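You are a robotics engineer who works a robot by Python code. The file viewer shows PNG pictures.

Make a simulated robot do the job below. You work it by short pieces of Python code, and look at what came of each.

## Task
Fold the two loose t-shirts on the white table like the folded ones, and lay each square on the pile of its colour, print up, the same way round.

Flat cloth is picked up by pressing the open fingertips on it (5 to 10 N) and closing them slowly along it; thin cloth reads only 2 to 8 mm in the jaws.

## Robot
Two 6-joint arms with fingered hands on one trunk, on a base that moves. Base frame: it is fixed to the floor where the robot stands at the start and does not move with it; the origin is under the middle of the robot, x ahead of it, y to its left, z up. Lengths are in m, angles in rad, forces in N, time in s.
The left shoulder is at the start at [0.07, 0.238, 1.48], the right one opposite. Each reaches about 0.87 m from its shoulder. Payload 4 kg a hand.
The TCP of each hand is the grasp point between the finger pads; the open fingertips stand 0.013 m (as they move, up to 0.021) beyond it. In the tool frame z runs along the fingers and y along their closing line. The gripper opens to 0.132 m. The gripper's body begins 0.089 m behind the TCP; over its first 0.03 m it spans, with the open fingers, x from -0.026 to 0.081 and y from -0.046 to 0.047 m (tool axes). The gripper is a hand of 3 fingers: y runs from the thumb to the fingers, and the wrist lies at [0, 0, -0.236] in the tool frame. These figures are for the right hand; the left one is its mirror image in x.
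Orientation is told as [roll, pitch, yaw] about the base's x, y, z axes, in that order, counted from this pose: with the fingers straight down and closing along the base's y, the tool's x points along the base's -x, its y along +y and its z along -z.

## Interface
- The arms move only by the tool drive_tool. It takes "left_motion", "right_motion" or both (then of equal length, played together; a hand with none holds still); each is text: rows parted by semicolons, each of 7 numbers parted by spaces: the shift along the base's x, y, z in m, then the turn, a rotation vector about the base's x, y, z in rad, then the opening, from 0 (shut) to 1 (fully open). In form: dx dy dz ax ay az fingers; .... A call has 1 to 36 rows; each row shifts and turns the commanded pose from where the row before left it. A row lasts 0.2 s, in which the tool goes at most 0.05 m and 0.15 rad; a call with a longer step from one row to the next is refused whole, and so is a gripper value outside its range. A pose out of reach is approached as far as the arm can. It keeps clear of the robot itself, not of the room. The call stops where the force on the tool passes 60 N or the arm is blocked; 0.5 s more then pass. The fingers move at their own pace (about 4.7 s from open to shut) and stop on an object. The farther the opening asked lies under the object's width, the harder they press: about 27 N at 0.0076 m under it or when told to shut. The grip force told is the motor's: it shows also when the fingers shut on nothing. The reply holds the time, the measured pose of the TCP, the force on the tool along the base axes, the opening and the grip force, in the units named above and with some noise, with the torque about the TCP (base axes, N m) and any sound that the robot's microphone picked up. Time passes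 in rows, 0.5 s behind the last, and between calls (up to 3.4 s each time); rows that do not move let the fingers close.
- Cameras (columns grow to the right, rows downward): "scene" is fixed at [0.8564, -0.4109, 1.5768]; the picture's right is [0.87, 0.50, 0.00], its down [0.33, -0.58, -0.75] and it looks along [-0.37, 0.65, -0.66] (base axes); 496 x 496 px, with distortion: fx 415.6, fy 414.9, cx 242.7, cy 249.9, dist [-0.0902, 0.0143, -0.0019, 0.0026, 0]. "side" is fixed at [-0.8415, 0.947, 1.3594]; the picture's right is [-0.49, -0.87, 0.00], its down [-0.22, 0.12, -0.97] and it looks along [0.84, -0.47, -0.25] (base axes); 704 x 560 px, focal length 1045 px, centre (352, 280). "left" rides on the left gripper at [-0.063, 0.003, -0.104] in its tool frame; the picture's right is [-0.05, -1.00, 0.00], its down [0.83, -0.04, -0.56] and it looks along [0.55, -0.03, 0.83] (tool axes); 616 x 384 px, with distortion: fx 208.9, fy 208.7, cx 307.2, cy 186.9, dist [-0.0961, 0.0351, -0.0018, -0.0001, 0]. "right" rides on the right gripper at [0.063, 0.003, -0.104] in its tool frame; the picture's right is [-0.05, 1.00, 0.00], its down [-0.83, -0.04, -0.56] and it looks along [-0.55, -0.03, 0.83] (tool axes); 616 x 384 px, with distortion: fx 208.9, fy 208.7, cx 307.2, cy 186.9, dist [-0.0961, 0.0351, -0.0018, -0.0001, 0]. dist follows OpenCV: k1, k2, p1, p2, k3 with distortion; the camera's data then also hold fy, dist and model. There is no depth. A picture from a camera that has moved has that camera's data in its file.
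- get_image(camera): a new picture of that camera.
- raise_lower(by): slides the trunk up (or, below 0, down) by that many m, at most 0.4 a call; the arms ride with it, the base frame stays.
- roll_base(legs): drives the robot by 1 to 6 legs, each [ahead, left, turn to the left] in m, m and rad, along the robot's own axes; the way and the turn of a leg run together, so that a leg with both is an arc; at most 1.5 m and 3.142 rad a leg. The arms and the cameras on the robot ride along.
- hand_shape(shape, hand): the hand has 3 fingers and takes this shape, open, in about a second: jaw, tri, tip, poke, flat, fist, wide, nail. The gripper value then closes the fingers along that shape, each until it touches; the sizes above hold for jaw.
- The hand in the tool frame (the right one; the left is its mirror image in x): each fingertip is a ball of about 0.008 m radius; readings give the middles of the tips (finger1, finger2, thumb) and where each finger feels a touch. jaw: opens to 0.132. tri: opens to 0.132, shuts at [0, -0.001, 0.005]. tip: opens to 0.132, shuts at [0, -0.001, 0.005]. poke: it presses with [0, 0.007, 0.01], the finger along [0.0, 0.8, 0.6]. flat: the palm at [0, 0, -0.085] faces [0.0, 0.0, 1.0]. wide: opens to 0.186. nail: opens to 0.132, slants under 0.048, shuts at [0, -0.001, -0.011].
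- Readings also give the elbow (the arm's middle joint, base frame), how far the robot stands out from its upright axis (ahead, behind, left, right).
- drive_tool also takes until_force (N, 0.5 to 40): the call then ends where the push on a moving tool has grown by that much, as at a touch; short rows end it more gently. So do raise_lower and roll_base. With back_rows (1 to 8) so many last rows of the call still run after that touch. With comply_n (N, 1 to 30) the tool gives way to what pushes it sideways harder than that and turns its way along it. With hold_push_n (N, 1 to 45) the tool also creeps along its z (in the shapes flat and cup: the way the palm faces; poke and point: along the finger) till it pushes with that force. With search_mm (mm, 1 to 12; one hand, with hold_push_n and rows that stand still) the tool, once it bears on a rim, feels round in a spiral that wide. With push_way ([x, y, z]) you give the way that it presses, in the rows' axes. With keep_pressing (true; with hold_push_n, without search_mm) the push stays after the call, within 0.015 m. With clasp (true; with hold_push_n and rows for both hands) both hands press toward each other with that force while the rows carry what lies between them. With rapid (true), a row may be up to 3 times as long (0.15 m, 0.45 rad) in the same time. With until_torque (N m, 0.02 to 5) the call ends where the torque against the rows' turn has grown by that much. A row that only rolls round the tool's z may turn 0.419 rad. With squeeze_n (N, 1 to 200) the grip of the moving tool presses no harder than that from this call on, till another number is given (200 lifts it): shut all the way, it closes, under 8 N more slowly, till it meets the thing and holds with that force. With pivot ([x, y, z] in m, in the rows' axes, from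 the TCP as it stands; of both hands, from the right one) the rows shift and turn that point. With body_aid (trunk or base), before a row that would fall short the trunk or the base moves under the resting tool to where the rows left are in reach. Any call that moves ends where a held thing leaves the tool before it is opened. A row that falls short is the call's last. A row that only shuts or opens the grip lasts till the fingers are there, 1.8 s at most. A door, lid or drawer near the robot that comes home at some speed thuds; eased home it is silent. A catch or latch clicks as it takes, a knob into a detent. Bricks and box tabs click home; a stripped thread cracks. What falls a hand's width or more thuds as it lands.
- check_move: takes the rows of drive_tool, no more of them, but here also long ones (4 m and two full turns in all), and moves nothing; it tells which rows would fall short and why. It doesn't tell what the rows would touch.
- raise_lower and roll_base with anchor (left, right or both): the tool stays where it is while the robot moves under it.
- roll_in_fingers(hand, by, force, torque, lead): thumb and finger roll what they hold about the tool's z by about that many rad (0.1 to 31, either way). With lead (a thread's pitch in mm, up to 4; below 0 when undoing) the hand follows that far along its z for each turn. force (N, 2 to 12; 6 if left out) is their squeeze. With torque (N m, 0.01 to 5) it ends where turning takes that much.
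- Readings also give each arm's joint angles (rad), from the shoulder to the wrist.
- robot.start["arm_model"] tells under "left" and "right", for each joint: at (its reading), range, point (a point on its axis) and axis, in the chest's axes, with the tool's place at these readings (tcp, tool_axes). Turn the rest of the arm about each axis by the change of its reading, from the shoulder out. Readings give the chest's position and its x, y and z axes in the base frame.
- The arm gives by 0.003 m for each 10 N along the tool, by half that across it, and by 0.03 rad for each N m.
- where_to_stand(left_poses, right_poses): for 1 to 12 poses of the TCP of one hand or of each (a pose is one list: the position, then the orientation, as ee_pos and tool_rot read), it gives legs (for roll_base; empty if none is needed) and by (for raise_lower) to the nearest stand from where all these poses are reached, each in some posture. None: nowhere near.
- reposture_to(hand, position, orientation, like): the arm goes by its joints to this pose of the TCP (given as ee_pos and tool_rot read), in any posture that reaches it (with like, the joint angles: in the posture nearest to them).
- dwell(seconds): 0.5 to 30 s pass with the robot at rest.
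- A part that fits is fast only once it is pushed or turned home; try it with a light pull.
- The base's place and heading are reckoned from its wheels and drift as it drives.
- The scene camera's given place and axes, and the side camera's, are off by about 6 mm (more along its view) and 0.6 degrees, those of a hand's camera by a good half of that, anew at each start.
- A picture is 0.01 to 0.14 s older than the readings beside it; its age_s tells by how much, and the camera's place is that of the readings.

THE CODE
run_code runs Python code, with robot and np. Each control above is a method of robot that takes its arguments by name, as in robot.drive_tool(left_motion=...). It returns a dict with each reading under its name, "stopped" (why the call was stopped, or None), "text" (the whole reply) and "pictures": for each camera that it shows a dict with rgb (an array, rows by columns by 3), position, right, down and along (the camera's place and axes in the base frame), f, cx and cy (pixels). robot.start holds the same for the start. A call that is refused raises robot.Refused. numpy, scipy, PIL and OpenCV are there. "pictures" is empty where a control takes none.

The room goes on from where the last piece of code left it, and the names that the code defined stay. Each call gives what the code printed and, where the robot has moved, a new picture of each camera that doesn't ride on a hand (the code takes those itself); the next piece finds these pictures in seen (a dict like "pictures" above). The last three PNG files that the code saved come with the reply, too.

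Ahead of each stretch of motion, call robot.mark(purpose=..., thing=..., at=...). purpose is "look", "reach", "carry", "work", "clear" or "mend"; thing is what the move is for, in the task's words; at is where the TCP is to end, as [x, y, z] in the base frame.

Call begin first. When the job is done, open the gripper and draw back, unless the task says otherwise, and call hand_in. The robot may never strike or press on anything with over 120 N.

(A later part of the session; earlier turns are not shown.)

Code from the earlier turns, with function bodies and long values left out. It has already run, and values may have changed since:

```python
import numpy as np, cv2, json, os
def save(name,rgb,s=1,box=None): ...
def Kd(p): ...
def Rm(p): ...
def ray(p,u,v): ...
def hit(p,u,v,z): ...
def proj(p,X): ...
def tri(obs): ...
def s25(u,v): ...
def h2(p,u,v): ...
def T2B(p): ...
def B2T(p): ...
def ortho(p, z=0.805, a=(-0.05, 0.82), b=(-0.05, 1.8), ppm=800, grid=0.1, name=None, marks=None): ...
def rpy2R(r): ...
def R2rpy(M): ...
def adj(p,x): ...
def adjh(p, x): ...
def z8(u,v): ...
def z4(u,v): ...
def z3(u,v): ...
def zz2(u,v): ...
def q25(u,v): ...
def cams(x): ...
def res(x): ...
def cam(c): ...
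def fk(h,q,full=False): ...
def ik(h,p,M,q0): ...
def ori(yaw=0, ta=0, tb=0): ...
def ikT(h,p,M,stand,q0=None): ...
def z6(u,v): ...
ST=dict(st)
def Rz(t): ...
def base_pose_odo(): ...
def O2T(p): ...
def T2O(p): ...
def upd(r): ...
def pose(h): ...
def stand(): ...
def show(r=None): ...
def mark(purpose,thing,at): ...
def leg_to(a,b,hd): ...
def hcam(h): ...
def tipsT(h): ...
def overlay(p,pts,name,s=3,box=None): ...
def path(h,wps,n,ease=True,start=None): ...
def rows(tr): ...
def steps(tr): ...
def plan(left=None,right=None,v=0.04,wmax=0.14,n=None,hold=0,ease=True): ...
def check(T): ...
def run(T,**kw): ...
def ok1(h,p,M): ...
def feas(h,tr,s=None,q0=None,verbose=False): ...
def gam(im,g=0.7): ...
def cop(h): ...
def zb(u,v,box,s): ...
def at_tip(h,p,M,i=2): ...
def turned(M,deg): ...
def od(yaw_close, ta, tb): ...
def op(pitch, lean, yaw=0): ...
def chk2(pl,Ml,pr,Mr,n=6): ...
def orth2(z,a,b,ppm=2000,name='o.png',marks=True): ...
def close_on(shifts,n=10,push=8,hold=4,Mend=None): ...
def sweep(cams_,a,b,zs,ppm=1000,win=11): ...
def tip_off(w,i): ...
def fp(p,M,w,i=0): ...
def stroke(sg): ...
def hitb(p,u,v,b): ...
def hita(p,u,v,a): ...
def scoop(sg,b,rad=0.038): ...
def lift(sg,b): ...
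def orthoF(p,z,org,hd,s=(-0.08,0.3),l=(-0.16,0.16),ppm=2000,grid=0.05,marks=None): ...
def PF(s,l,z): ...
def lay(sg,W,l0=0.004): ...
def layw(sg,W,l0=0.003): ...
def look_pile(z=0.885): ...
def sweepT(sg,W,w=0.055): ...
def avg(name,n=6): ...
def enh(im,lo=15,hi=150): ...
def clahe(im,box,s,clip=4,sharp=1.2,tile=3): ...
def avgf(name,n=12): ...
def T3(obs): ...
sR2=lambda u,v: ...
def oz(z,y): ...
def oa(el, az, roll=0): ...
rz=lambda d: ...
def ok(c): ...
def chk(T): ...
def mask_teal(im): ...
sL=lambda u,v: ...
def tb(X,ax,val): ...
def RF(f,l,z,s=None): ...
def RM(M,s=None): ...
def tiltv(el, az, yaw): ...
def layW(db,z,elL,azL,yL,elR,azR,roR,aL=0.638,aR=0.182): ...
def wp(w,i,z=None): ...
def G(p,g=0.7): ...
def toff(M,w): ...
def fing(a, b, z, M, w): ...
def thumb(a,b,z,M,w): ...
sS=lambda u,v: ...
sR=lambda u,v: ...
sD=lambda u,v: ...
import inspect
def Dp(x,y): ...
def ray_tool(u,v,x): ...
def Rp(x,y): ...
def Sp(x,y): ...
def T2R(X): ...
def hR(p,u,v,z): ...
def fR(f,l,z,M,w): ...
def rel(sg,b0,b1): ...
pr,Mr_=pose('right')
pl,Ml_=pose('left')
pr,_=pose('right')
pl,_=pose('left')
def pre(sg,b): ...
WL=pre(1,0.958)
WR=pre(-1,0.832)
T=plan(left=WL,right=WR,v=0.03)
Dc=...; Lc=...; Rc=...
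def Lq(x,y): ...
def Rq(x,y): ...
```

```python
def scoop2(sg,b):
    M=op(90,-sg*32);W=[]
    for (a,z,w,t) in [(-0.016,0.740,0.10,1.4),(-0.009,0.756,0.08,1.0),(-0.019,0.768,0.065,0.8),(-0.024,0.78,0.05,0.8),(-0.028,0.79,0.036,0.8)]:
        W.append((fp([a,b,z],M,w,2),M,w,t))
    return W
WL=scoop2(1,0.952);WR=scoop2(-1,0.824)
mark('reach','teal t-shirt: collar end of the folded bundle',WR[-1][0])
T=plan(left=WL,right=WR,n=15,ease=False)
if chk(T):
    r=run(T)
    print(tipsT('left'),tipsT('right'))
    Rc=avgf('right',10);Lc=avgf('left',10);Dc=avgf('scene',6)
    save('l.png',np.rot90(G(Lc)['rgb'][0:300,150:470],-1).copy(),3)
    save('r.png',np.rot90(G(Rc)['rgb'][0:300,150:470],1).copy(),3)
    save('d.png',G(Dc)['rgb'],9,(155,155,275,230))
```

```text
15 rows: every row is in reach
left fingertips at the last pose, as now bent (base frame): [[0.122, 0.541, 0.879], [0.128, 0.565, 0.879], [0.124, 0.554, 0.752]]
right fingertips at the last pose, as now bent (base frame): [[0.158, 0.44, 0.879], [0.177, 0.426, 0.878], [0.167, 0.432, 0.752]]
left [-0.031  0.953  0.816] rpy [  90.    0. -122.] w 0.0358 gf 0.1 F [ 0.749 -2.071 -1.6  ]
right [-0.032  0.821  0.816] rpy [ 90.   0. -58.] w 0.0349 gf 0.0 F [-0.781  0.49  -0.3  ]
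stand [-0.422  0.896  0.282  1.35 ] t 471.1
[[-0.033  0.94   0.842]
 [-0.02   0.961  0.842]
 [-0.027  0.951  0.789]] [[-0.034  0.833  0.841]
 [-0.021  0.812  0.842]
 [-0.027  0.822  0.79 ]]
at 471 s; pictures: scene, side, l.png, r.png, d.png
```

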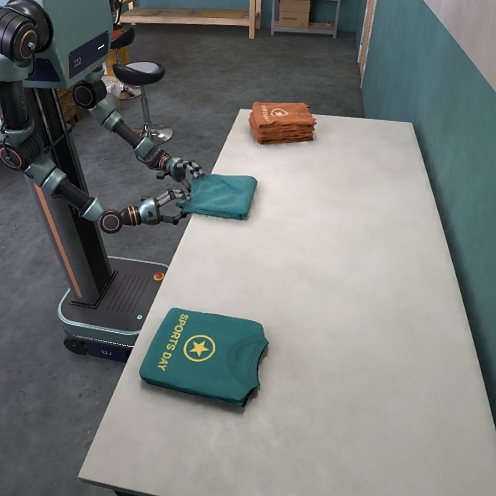

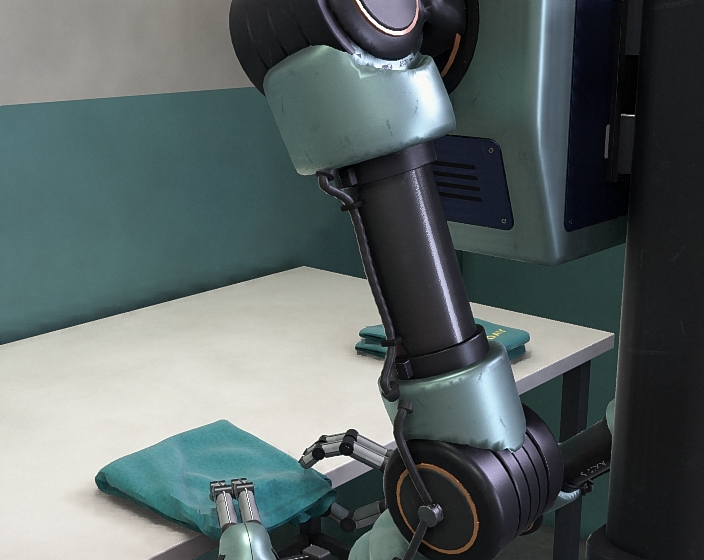

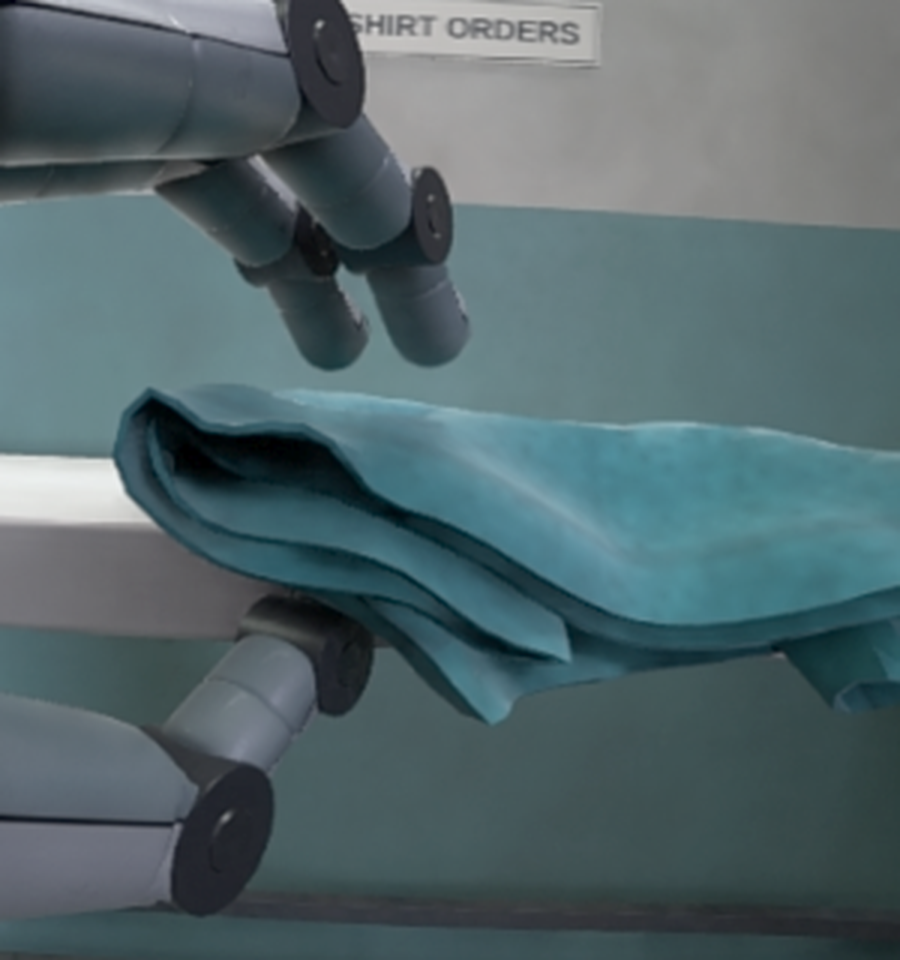

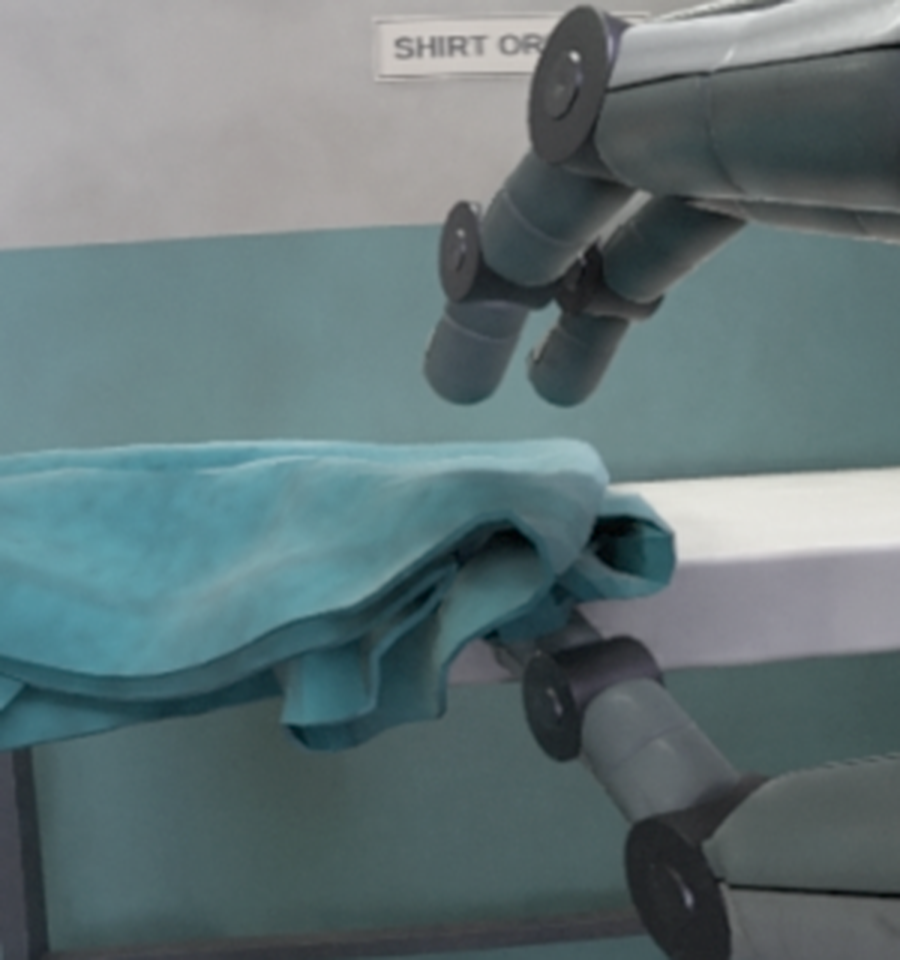

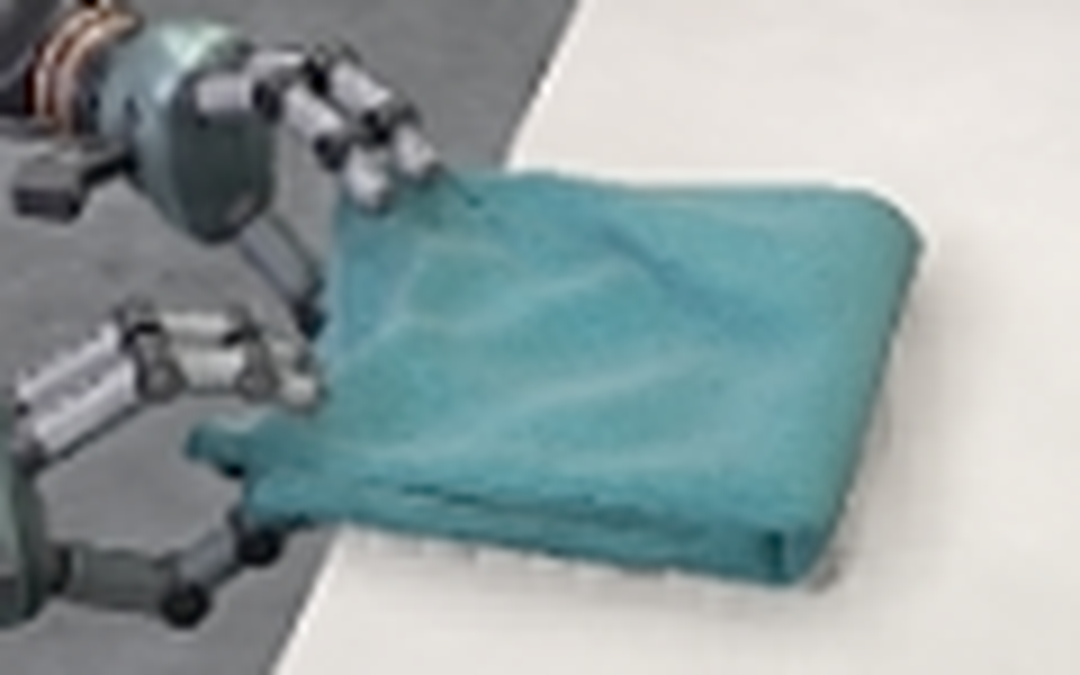

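```python
Ml_=op(90,-32);Mr_=op(90,32)
mark('reach','teal t-shirt: collar end of the folded bundle',(-0.026,0.824,0.816))
T=plan(left=[((-0.029,0.953,0.816),Ml_,0.0)],right=[((-0.026,0.824,0.816),Mr_,0.0)],n=7,ease=False,hold=3)
r=run(T,squeeze_n=20)
print(tipsT('left'),tipsT('right'))
Rc=avgf('right',10);Lc=avgf('left',10);Dc=avgf('scene',6)
save('l.png',np.rot90(G(Lc)['rgb'][0:300,150:470],-1).copy(),3)
save('r.png',np.rot90(G(Rc)['rgb'][0:300,150:470],1).copy(),3)
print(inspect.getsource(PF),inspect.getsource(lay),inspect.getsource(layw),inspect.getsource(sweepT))
```

```text
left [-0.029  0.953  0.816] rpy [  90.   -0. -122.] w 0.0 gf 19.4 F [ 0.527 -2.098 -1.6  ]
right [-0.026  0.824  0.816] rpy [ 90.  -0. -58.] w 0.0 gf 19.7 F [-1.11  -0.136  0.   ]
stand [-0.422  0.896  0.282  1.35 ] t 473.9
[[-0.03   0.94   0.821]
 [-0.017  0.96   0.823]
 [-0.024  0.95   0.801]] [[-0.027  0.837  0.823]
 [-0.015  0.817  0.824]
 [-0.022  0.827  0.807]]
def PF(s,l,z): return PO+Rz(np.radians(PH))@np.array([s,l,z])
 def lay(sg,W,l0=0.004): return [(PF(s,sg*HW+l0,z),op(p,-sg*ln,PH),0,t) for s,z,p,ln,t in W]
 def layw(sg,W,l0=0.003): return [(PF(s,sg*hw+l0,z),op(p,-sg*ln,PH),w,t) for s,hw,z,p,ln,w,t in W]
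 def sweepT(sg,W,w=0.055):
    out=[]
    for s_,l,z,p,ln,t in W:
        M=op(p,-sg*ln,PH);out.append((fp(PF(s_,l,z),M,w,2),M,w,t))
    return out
at 474 s; pictures: scene, side, l.png, r.png
```

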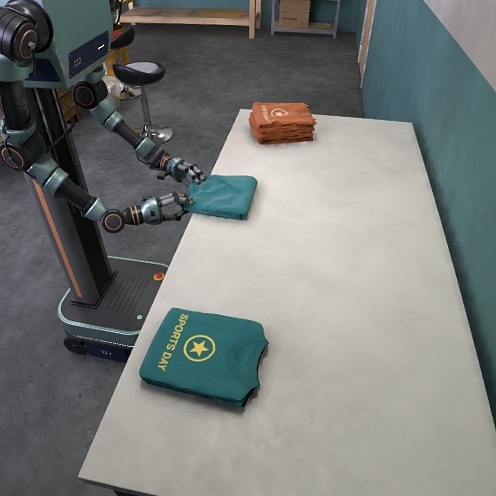

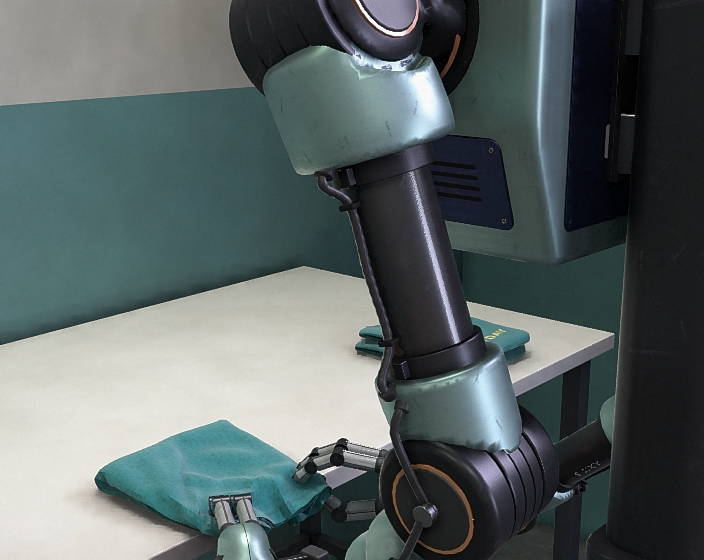

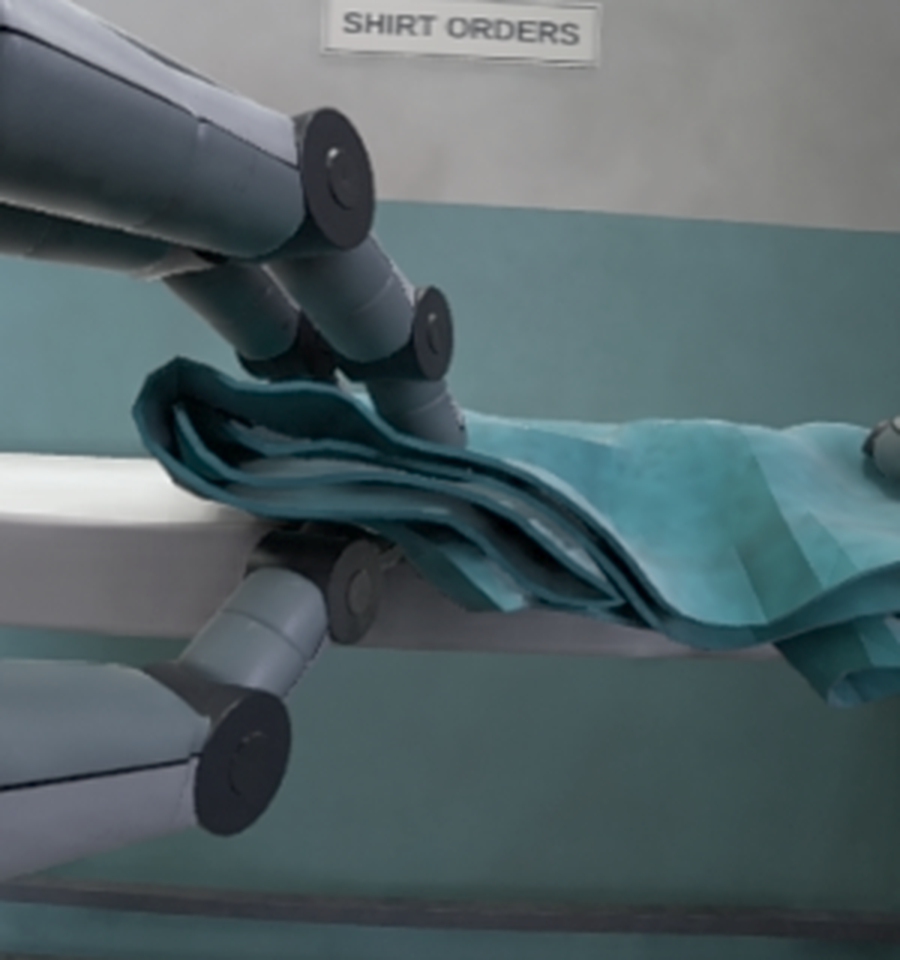

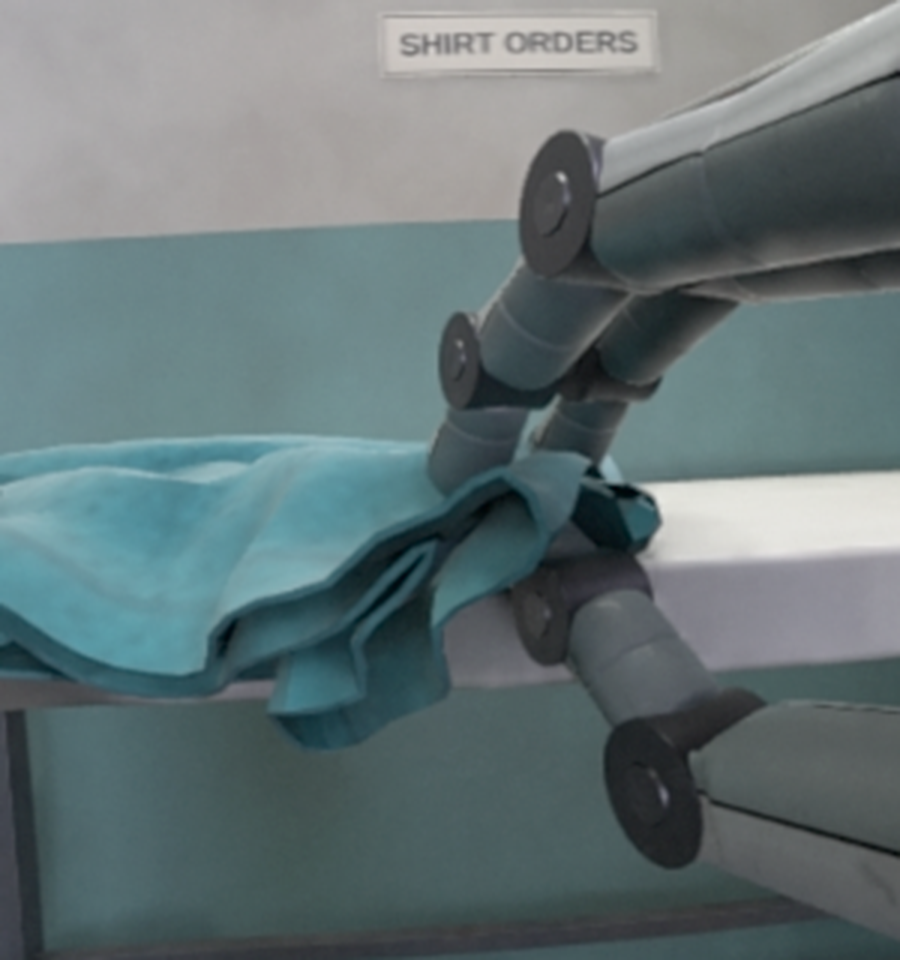

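```python
mark('carry','teal t-shirt',(-0.02,0.824,1.035))
def liftW(sg,b):
    return [((-0.022,b,0.86),op(80,-sg*33),0.0,1),((-0.008,b,0.94),op(56,-sg*38),0.0,1.6),((-0.015,b,1.035),op(26,-sg*41),0.0,1.9)]
T=plan(left=liftW(1,0.953),right=liftW(-1,0.824),v=0.025)
if chk(T):
    r=run(T,squeeze_n=20)
    Rc=avgf('right',6);Lc=avgf('left',6);Dc=avgf('scene',8);Sc=avgf('side',6)
    save('l.png',G(Lc)['rgb'],1.5)
    save('r.png',G(Rc)['rgb'],1.5)
    save('d.png',G(Dc)['rgb'],7,(135,90,275,230))
```

```text
12 rows: left hand would fall short: row 4, 5, 6, 7, 8, 9, 10, 11, 12 (row 4: the arm would meet the robot's body; short by 0.013 m and 0.07 rad; the last pose is in reach with the trunk moved by 0.05 m; with body_aid the robot looks for a place from which the rows are in reach)
left fingertips at the last pose, as now bent (base frame): [[0.143, 0.548, 1.04], [0.145, 0.567, 1.027], [0.127, 0.551, 1.025]]
right fingertips at the last pose, as now bent (base frame): [[0.179, 0.451, 1.041], [0.193, 0.437, 1.027], [0.172, 0.438, 1.027]]
at 474 s; pictures: scene, side
```

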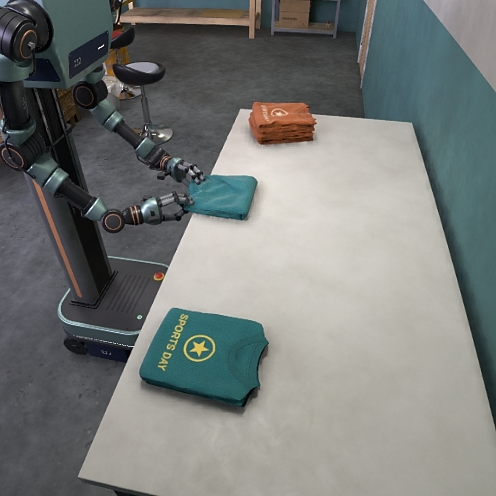

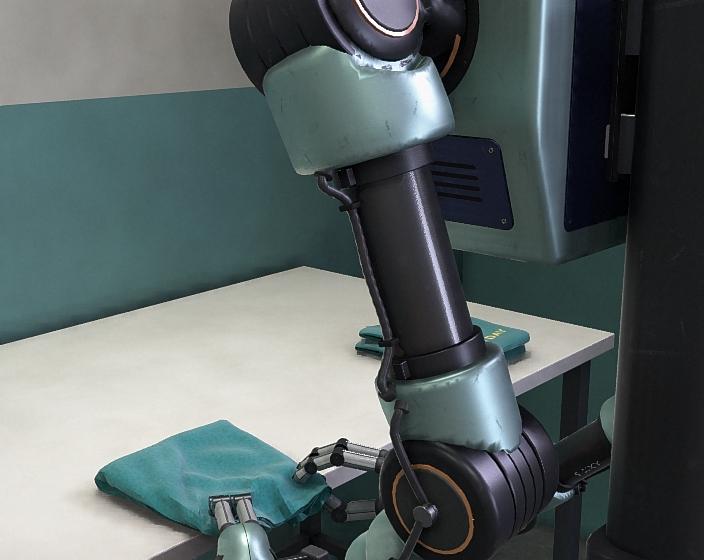

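```python
def liftW(sg,b):
    return [((-0.020,b+0.005,0.86),op(80,-sg*36),0.0,1),((-0.004,b+0.009,0.94),op(56,-sg*41),0.0,1.6),((-0.012,b+0.009,1.035),op(26,-sg*42),0.0,1.9)]
T=plan(left=liftW(1,0.953),right=liftW(-1,0.824),v=0.025)
if chk(T):
    r=run(T,squeeze_n=20)
    Rc=avgf('right',6);Lc=avgf('left',6);Dc=avgf('scene',8);Sc=avgf('side',6)
    save('l.png',G(Lc)['rgb'],1.5)
    save('r.png',G(Rc)['rgb'],1.5)
    save('d.png',G(Dc)['rgb'],7,(135,90,275,230))
```

```text
12 rows: every row is in reach
left fingertips at the last pose, as now bent (base frame): [[0.143, 0.557, 1.041], [0.145, 0.577, 1.027], [0.127, 0.561, 1.025]]
right fingertips at the last pose, as now bent (base frame): [[0.179, 0.461, 1.041], [0.193, 0.447, 1.027], [0.171, 0.448, 1.027]]
left [-0.012  0.962  1.035] rpy [  33.  -37. -112.] w 0.0 gf 20.0 F [-0.388 -1.985 -1.5  ]
right [-0.011  0.833  1.035] rpy [ 33.  37. -68.] w 0.0 gf 19.5 F [-0.632  0.013 -0.2  ]
stand [-0.422  0.896  0.282  1.35 ] t 476.9
at 478 s; pictures: scene, side, l.png, r.png, d.png
```

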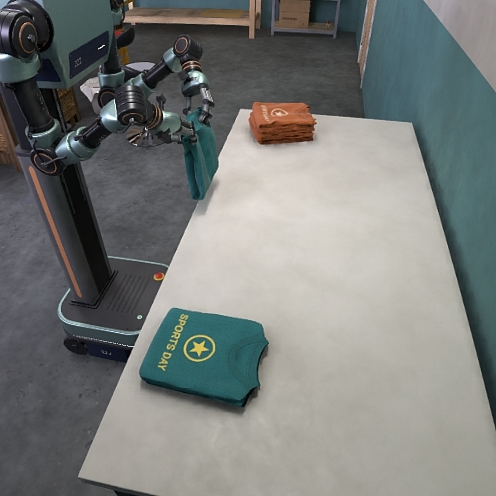

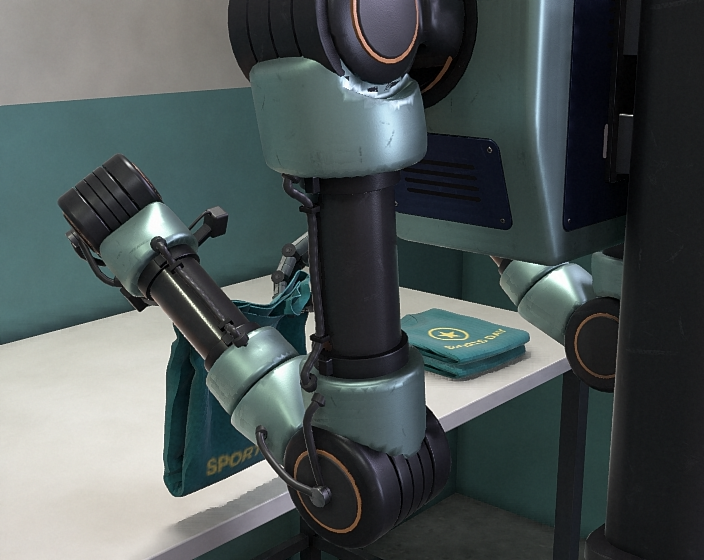

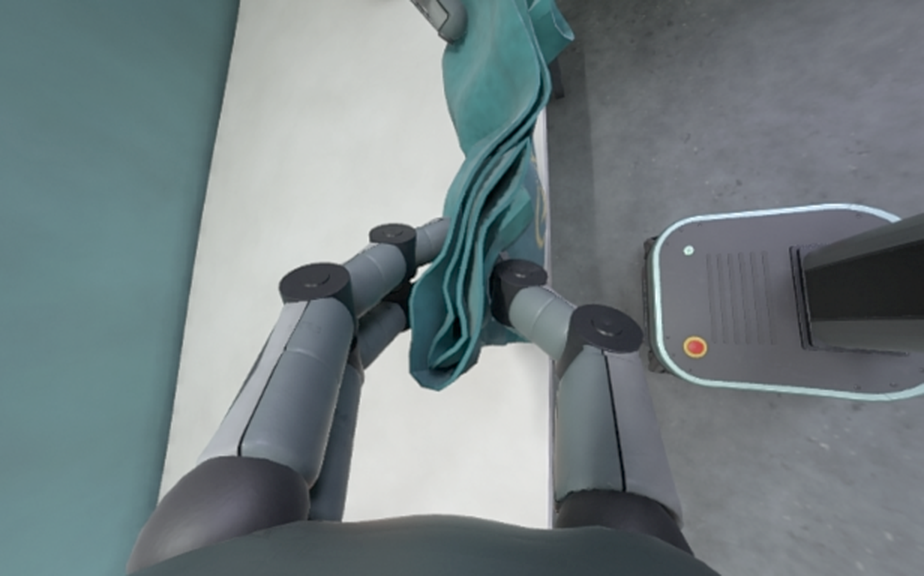

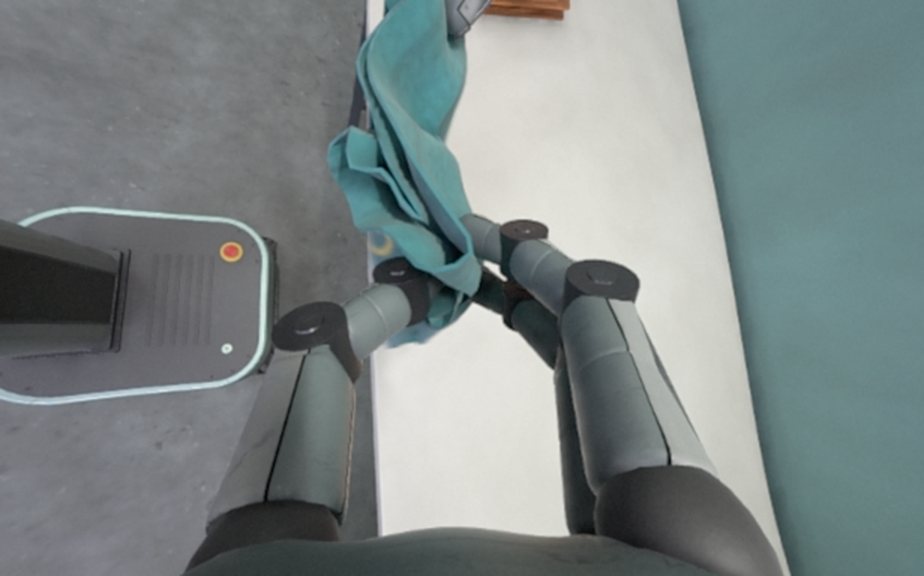

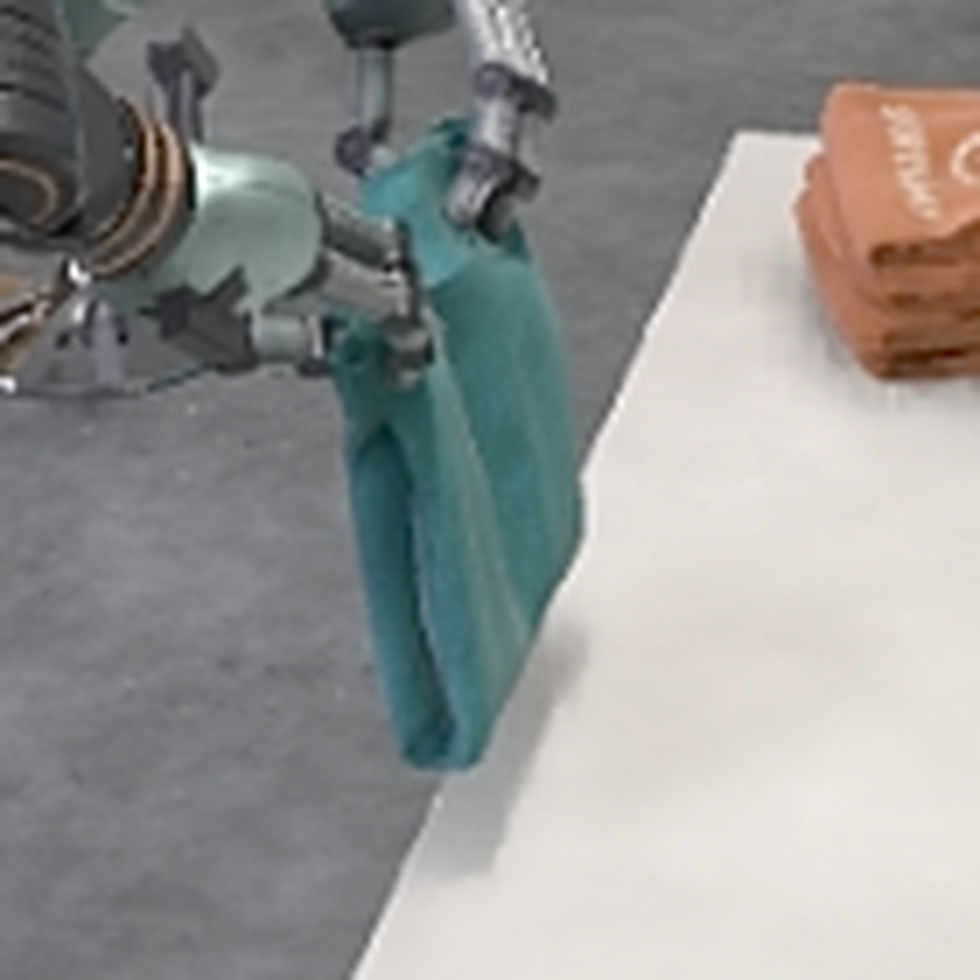

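```python
print('left bottom',T3([(Sc,177,497),(Dc,135+560/7,90+560/7)]))
for b in (0.775,0.785,0.795): print(np.round(hitb(Dc,135+440/7,90+770/7,b),3))
Dc=avgf('scene',12)
o1=ortho(G(Dc),z=0.836,a=(-0.02,0.36),b=(0.12,0.48),ppm=2400,grid=0.05,name='o.png')
o1=ortho(G(Sc),z=0.836,a=(-0.02,0.36),b=(0.12,0.48),ppm=2400,grid=0.05,name='o2.png')
```

```text
[array([0.004, 0.004])] left bottom [0.022 0.979 0.842]
[0.022 0.775 0.863]
[0.019 0.785 0.856]
[0.015 0.795 0.849]
at 478 s; pictures: o.png, o2.png
```

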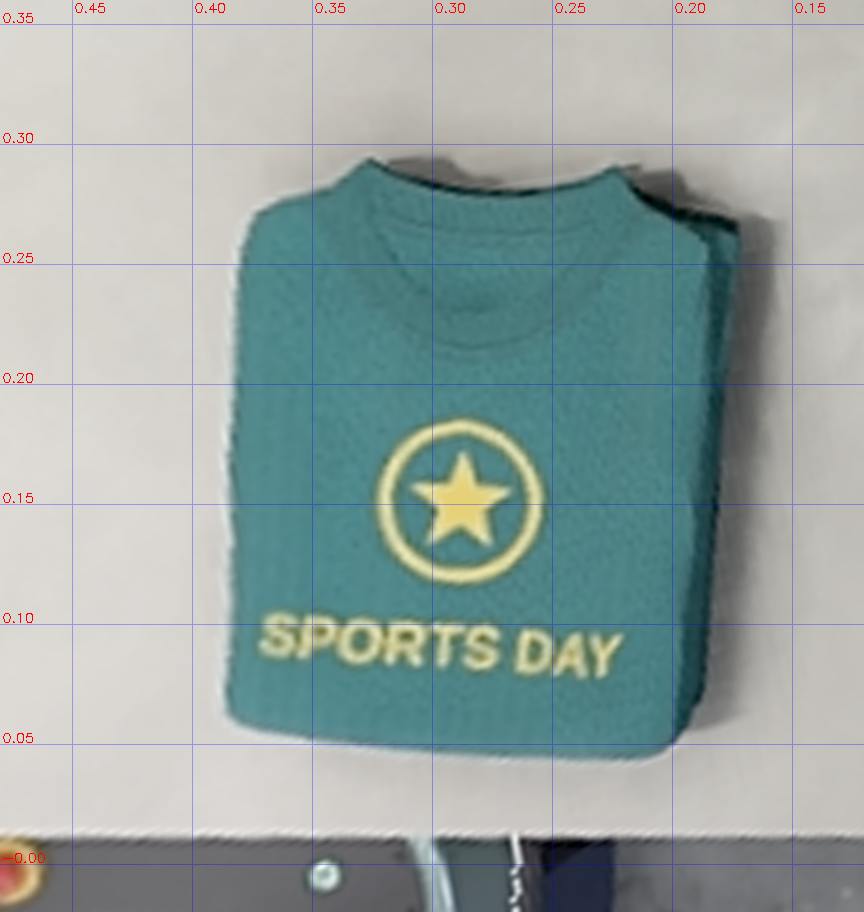

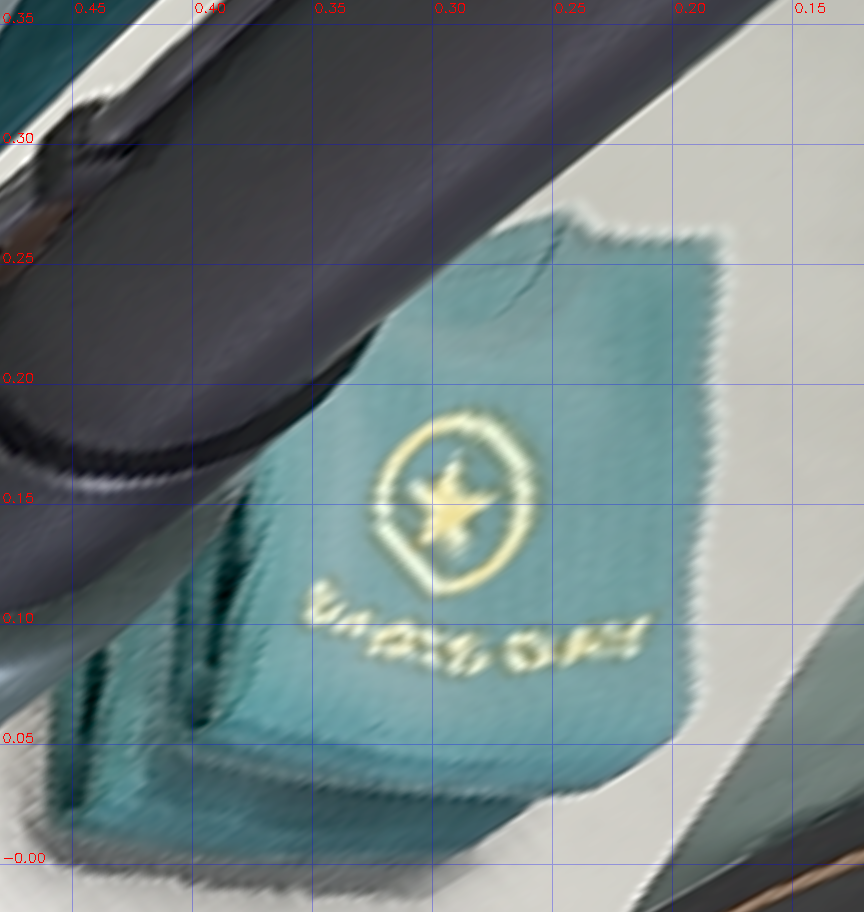

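```python
print([np.round(B2T(hit(Sc,u,v,0.0)),2) for u,v in [(458,494),(520,512),(600,537)]])
print([l for l in ST['text'].split('\n') if 'stands out' in l or 'elbow' in l])
```

```text
[array([ 0.76, -0.65, -0.  ]), array([ 0.57, -0.67,  0.  ]), array([ 0.33, -0.69,  0.  ])]
['left_elbow: [-0.238, 0.578, 1.03]', 'right_elbow: [-0.104, 0.204, 1.031]', 'stands out: [0.45, 0.26, 0.3, 0.3]']
at 478 s; pictures: none, as the robot has not moved
```

```python
PO=np.array([0.040,0.311,0.0]);PH=-3.0
mark('carry','teal t-shirt',PF(0.19,-0.065,0.87))
r=upd(robot.raise_lower(by=0.03));show(r)
S0=PF(-0.40,0,0)
r=upd(robot.roll_base(legs=[leg_to(S0[0],S0[1],PH)]));show(r)
Rc=avgf('right',8);Lc=avgf('left',8);Dc=avgf('scene',8);Sc=avgf('side',6)
o1=ortho(G(Lc),z=0.836,a=(-0.05,0.36),b=(0.12,0.50),ppm=2000,grid=0.05,name='o3.png')
o1=ortho(G(Rc),z=0.836,a=(-0.05,0.36),b=(0.12,0.50),ppm=2000,grid=0.05,name='o2.png')
save('d.png',G(Dc)['rgb'],4,(40,190,300,430))
```

```text
left [-0.011  0.962  1.064] rpy [  33.  -37. -112.] w 0.0 gf 20.4 F [-0.16  -1.641 -1.3  ]
right [-0.011  0.834  1.064] rpy [ 33.  37. -68.] w 0.0 gf 19.7 F [-0.592  0.423 -0.3  ]
stand [-0.422  0.896  0.282  1.38 ] t 479.2
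left [0.053 0.374 1.065] rpy [  33.  -37. -115.] w 0.0 gf 19.9 F [-0.543 -1.823 -1.5  ]
right [0.046 0.246 1.065] rpy [ 33.  37. -72.] w 0.0 gf 19.8 F [-0.693  0.141 -0.2  ]
stand [-0.361  0.331 -3.042  1.38 ] t 483.1
at 483 s; pictures: scene, side, o3.png, o2.png, d.png
```

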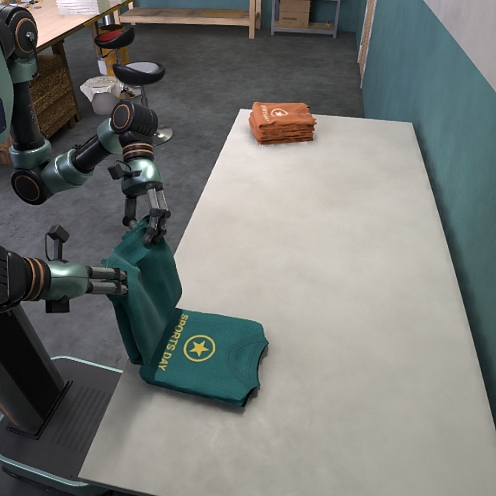

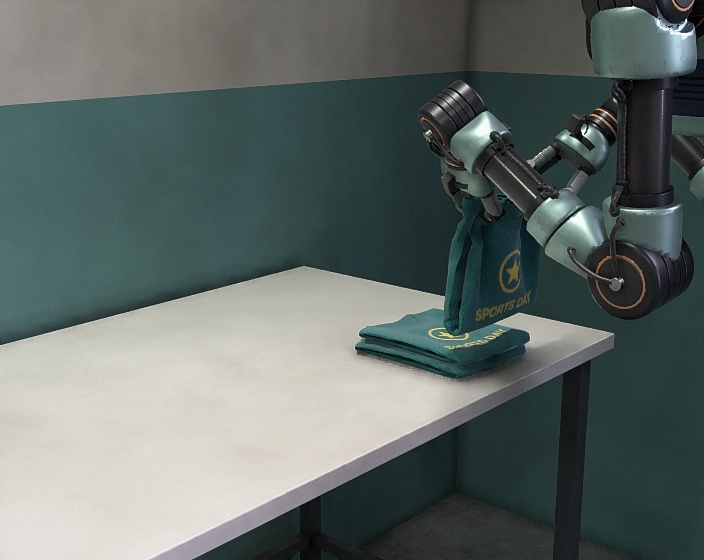

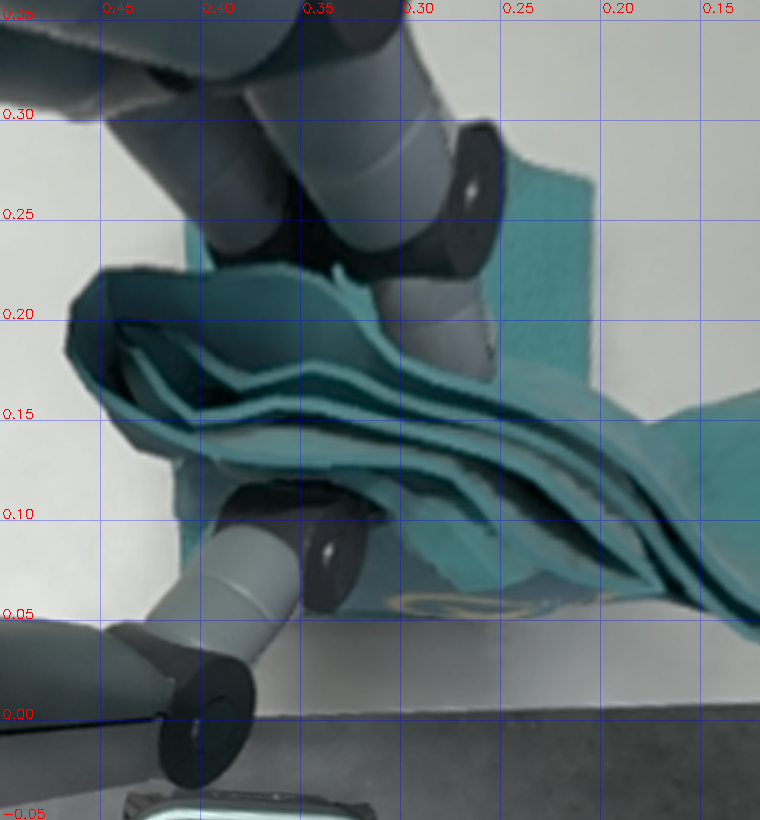

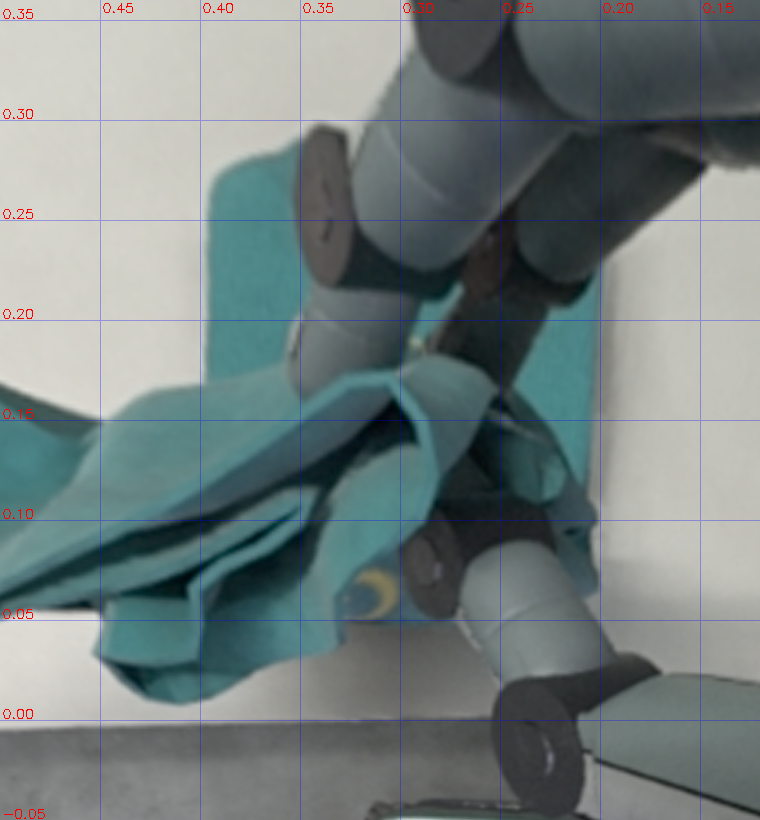

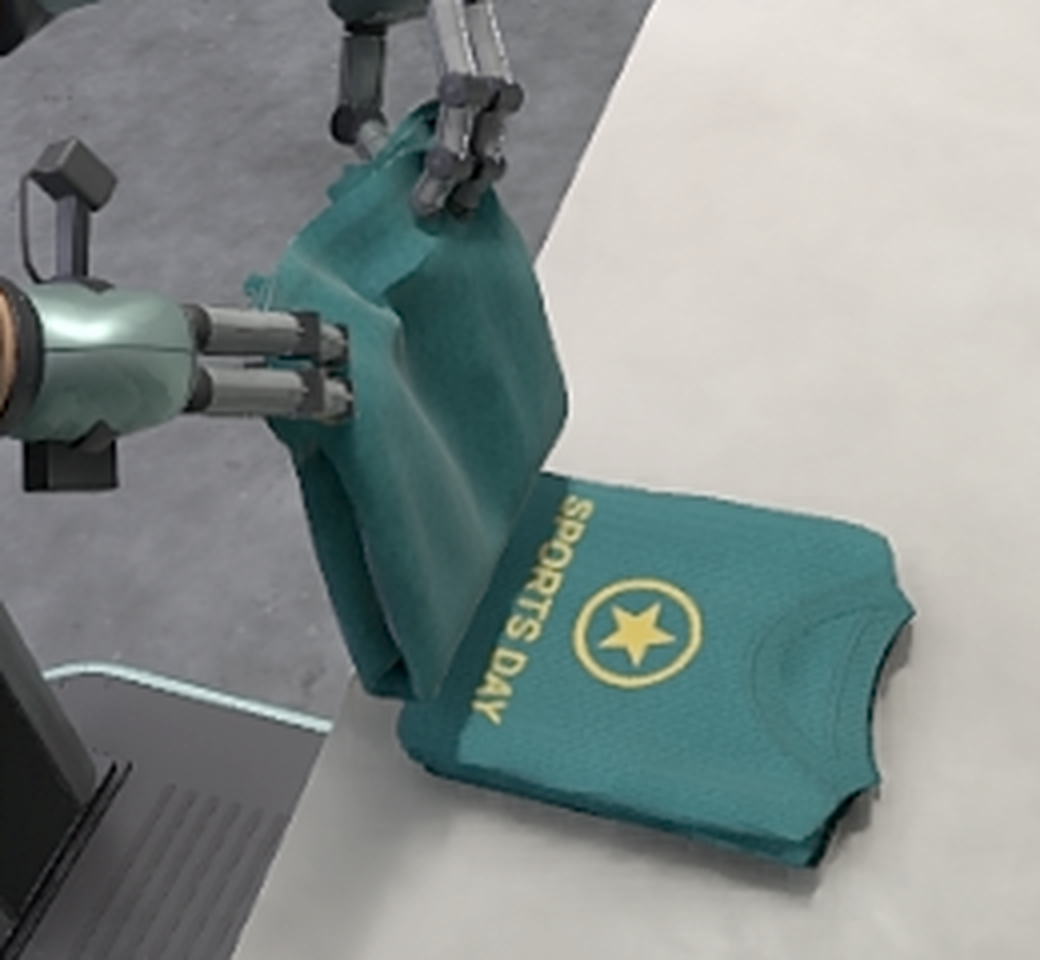

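```python
Sc=avgf('side',12)
save('s.png',G(Sc)['rgb'],5,(345,180,555,390))
print('BL',T3([(Sc,447,328),(Dc,40+565/4,190+418/4)]))
print('BR',T3([(Sc,535,301),(Dc,40+372/4,190+692/4)]))
for uv in [(458,333),(512,272),(477,316),(530,296)]:
    print(uv,[np.round(hita(Sc,*uv,a),3) for a in (0.05,0.06)])
print('thumb L',T3([(Sc,493,214),(Dc,40+385/4,190+150/4)]),tipsT('left'))
```

```text
[array([0.002, 0.002])] BL [0.087 0.387 0.882]
[array([0.001, 0.001])] BR [0.048 0.194 0.89 ]
(458, 333) [array([0.05 , 0.407, 0.886]), array([0.06 , 0.393, 0.88 ])]
(512, 272) [array([0.05 , 0.263, 0.953]), array([0.06 , 0.247, 0.948])]
(477, 316) [array([0.05 , 0.358, 0.901]), array([0.06 , 0.343, 0.896])]
(530, 296) [array([0.05 , 0.205, 0.901]), array([0.06 , 0.188, 0.896])]
[array([0.003, 0.003])] thumb L [0.016 0.382 1.068] [[0.055 0.361 1.07 ]
 [0.065 0.379 1.055]
 [0.042 0.371 1.054]]
at 483 s; pictures: s.png
```

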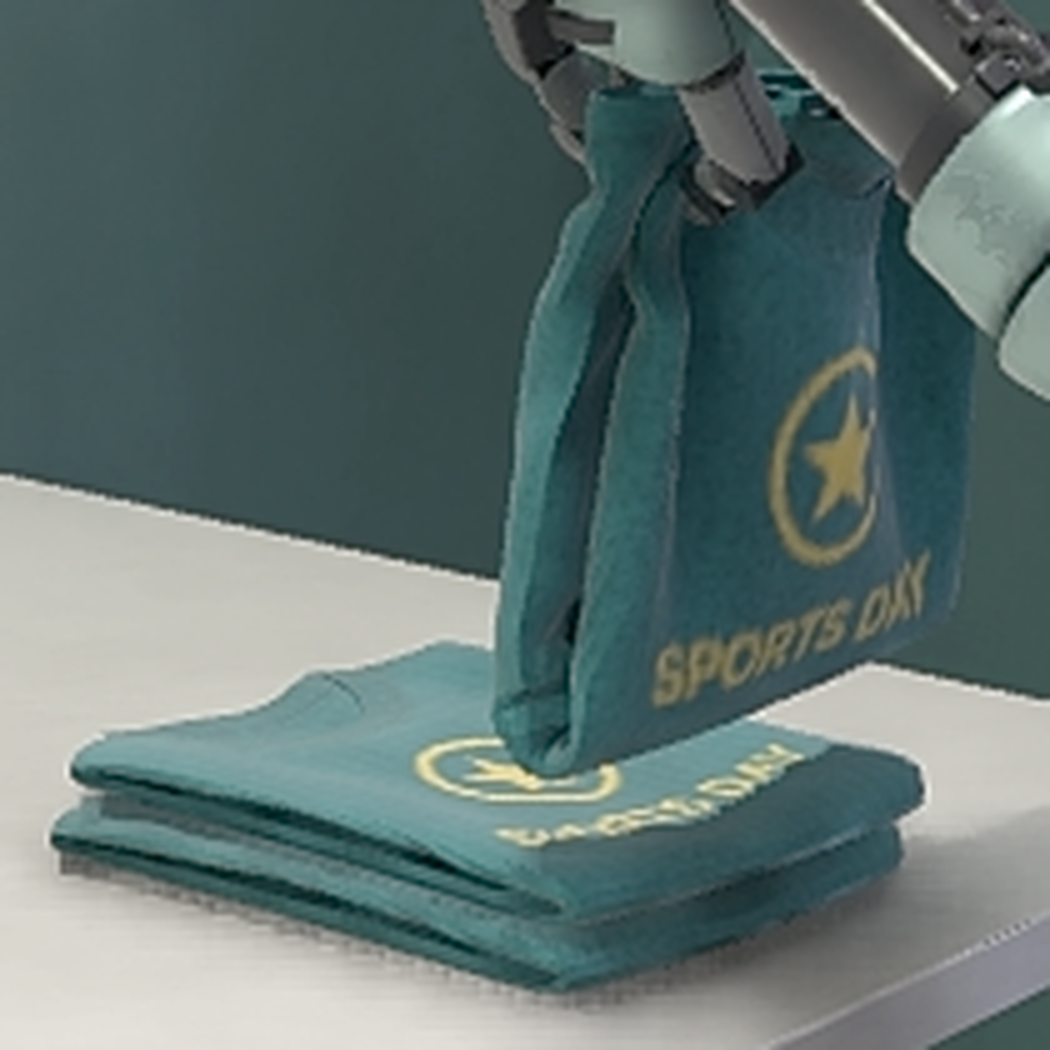

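```python
PO=np.array([0.047,0.311,0.0]);PH=-3.0;HW=0.064
print(np.round(Rz(np.radians(-PH))@(pose('left')[0]-PO),3),np.round(Rz(np.radians(-PH))@(pose('right')[0]-PO),3))
W1=[(-0.008,1.042,17,42,1.0),(-0.004,1.02,13,42,0.9),(0.045,1.017,8,39,1.3),(0.105,0.992,3,36,1.5)]
W2=[(0.157,0.94,-3,33,1.5),(0.184,0.875,-8,30,1.6)]
Tall=plan(left=lay(1,W1+W2,-0.001),right=lay(-1,W1+W2,-0.001),v=0.03)
mark('carry','teal t-shirt',PF(0.185,-0.065,0.875))
if chk(Tall):
    T=plan(left=lay(1,W1,-0.001),right=lay(-1,W1,-0.001),v=0.017)
    r=run(T,squeeze_n=20)
    Dc=avgf('scene',8);Sc=avgf('side',8)
    save('d.png',G(Dc)['rgb'],4,(70,200,300,430))
    save('s.png',G(Sc)['rgb'],5,(335,200,555,390))
```

```text
[0.003 0.064 1.064] [ 0.003 -0.065  1.065]
16 rows: every row is in reach
left fingertips at the last pose, as now bent (base frame): [[0.575, 0.077, 0.875], [0.568, 0.096, 0.863], [0.553, 0.081, 0.872]]
right fingertips at the last pose, as now bent (base frame): [[0.606, -0.02, 0.875], [0.611, -0.04, 0.863], [0.593, -0.035, 0.872]]
left [0.155 0.369 0.992] rpy [  4. -36. -96.] w 0.0 gf 19.8 F [-0.631 -1.474 -0.9  ]
right [0.148 0.241 0.992] rpy [  4.  36. -91.] w 0.0 gf 19.7 F [-0.754  0.268 -0.5  ]
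stand [-0.361  0.331 -3.042  1.38 ] t 486.8
at 491 s; pictures: scene, side, d.png, s.png
```

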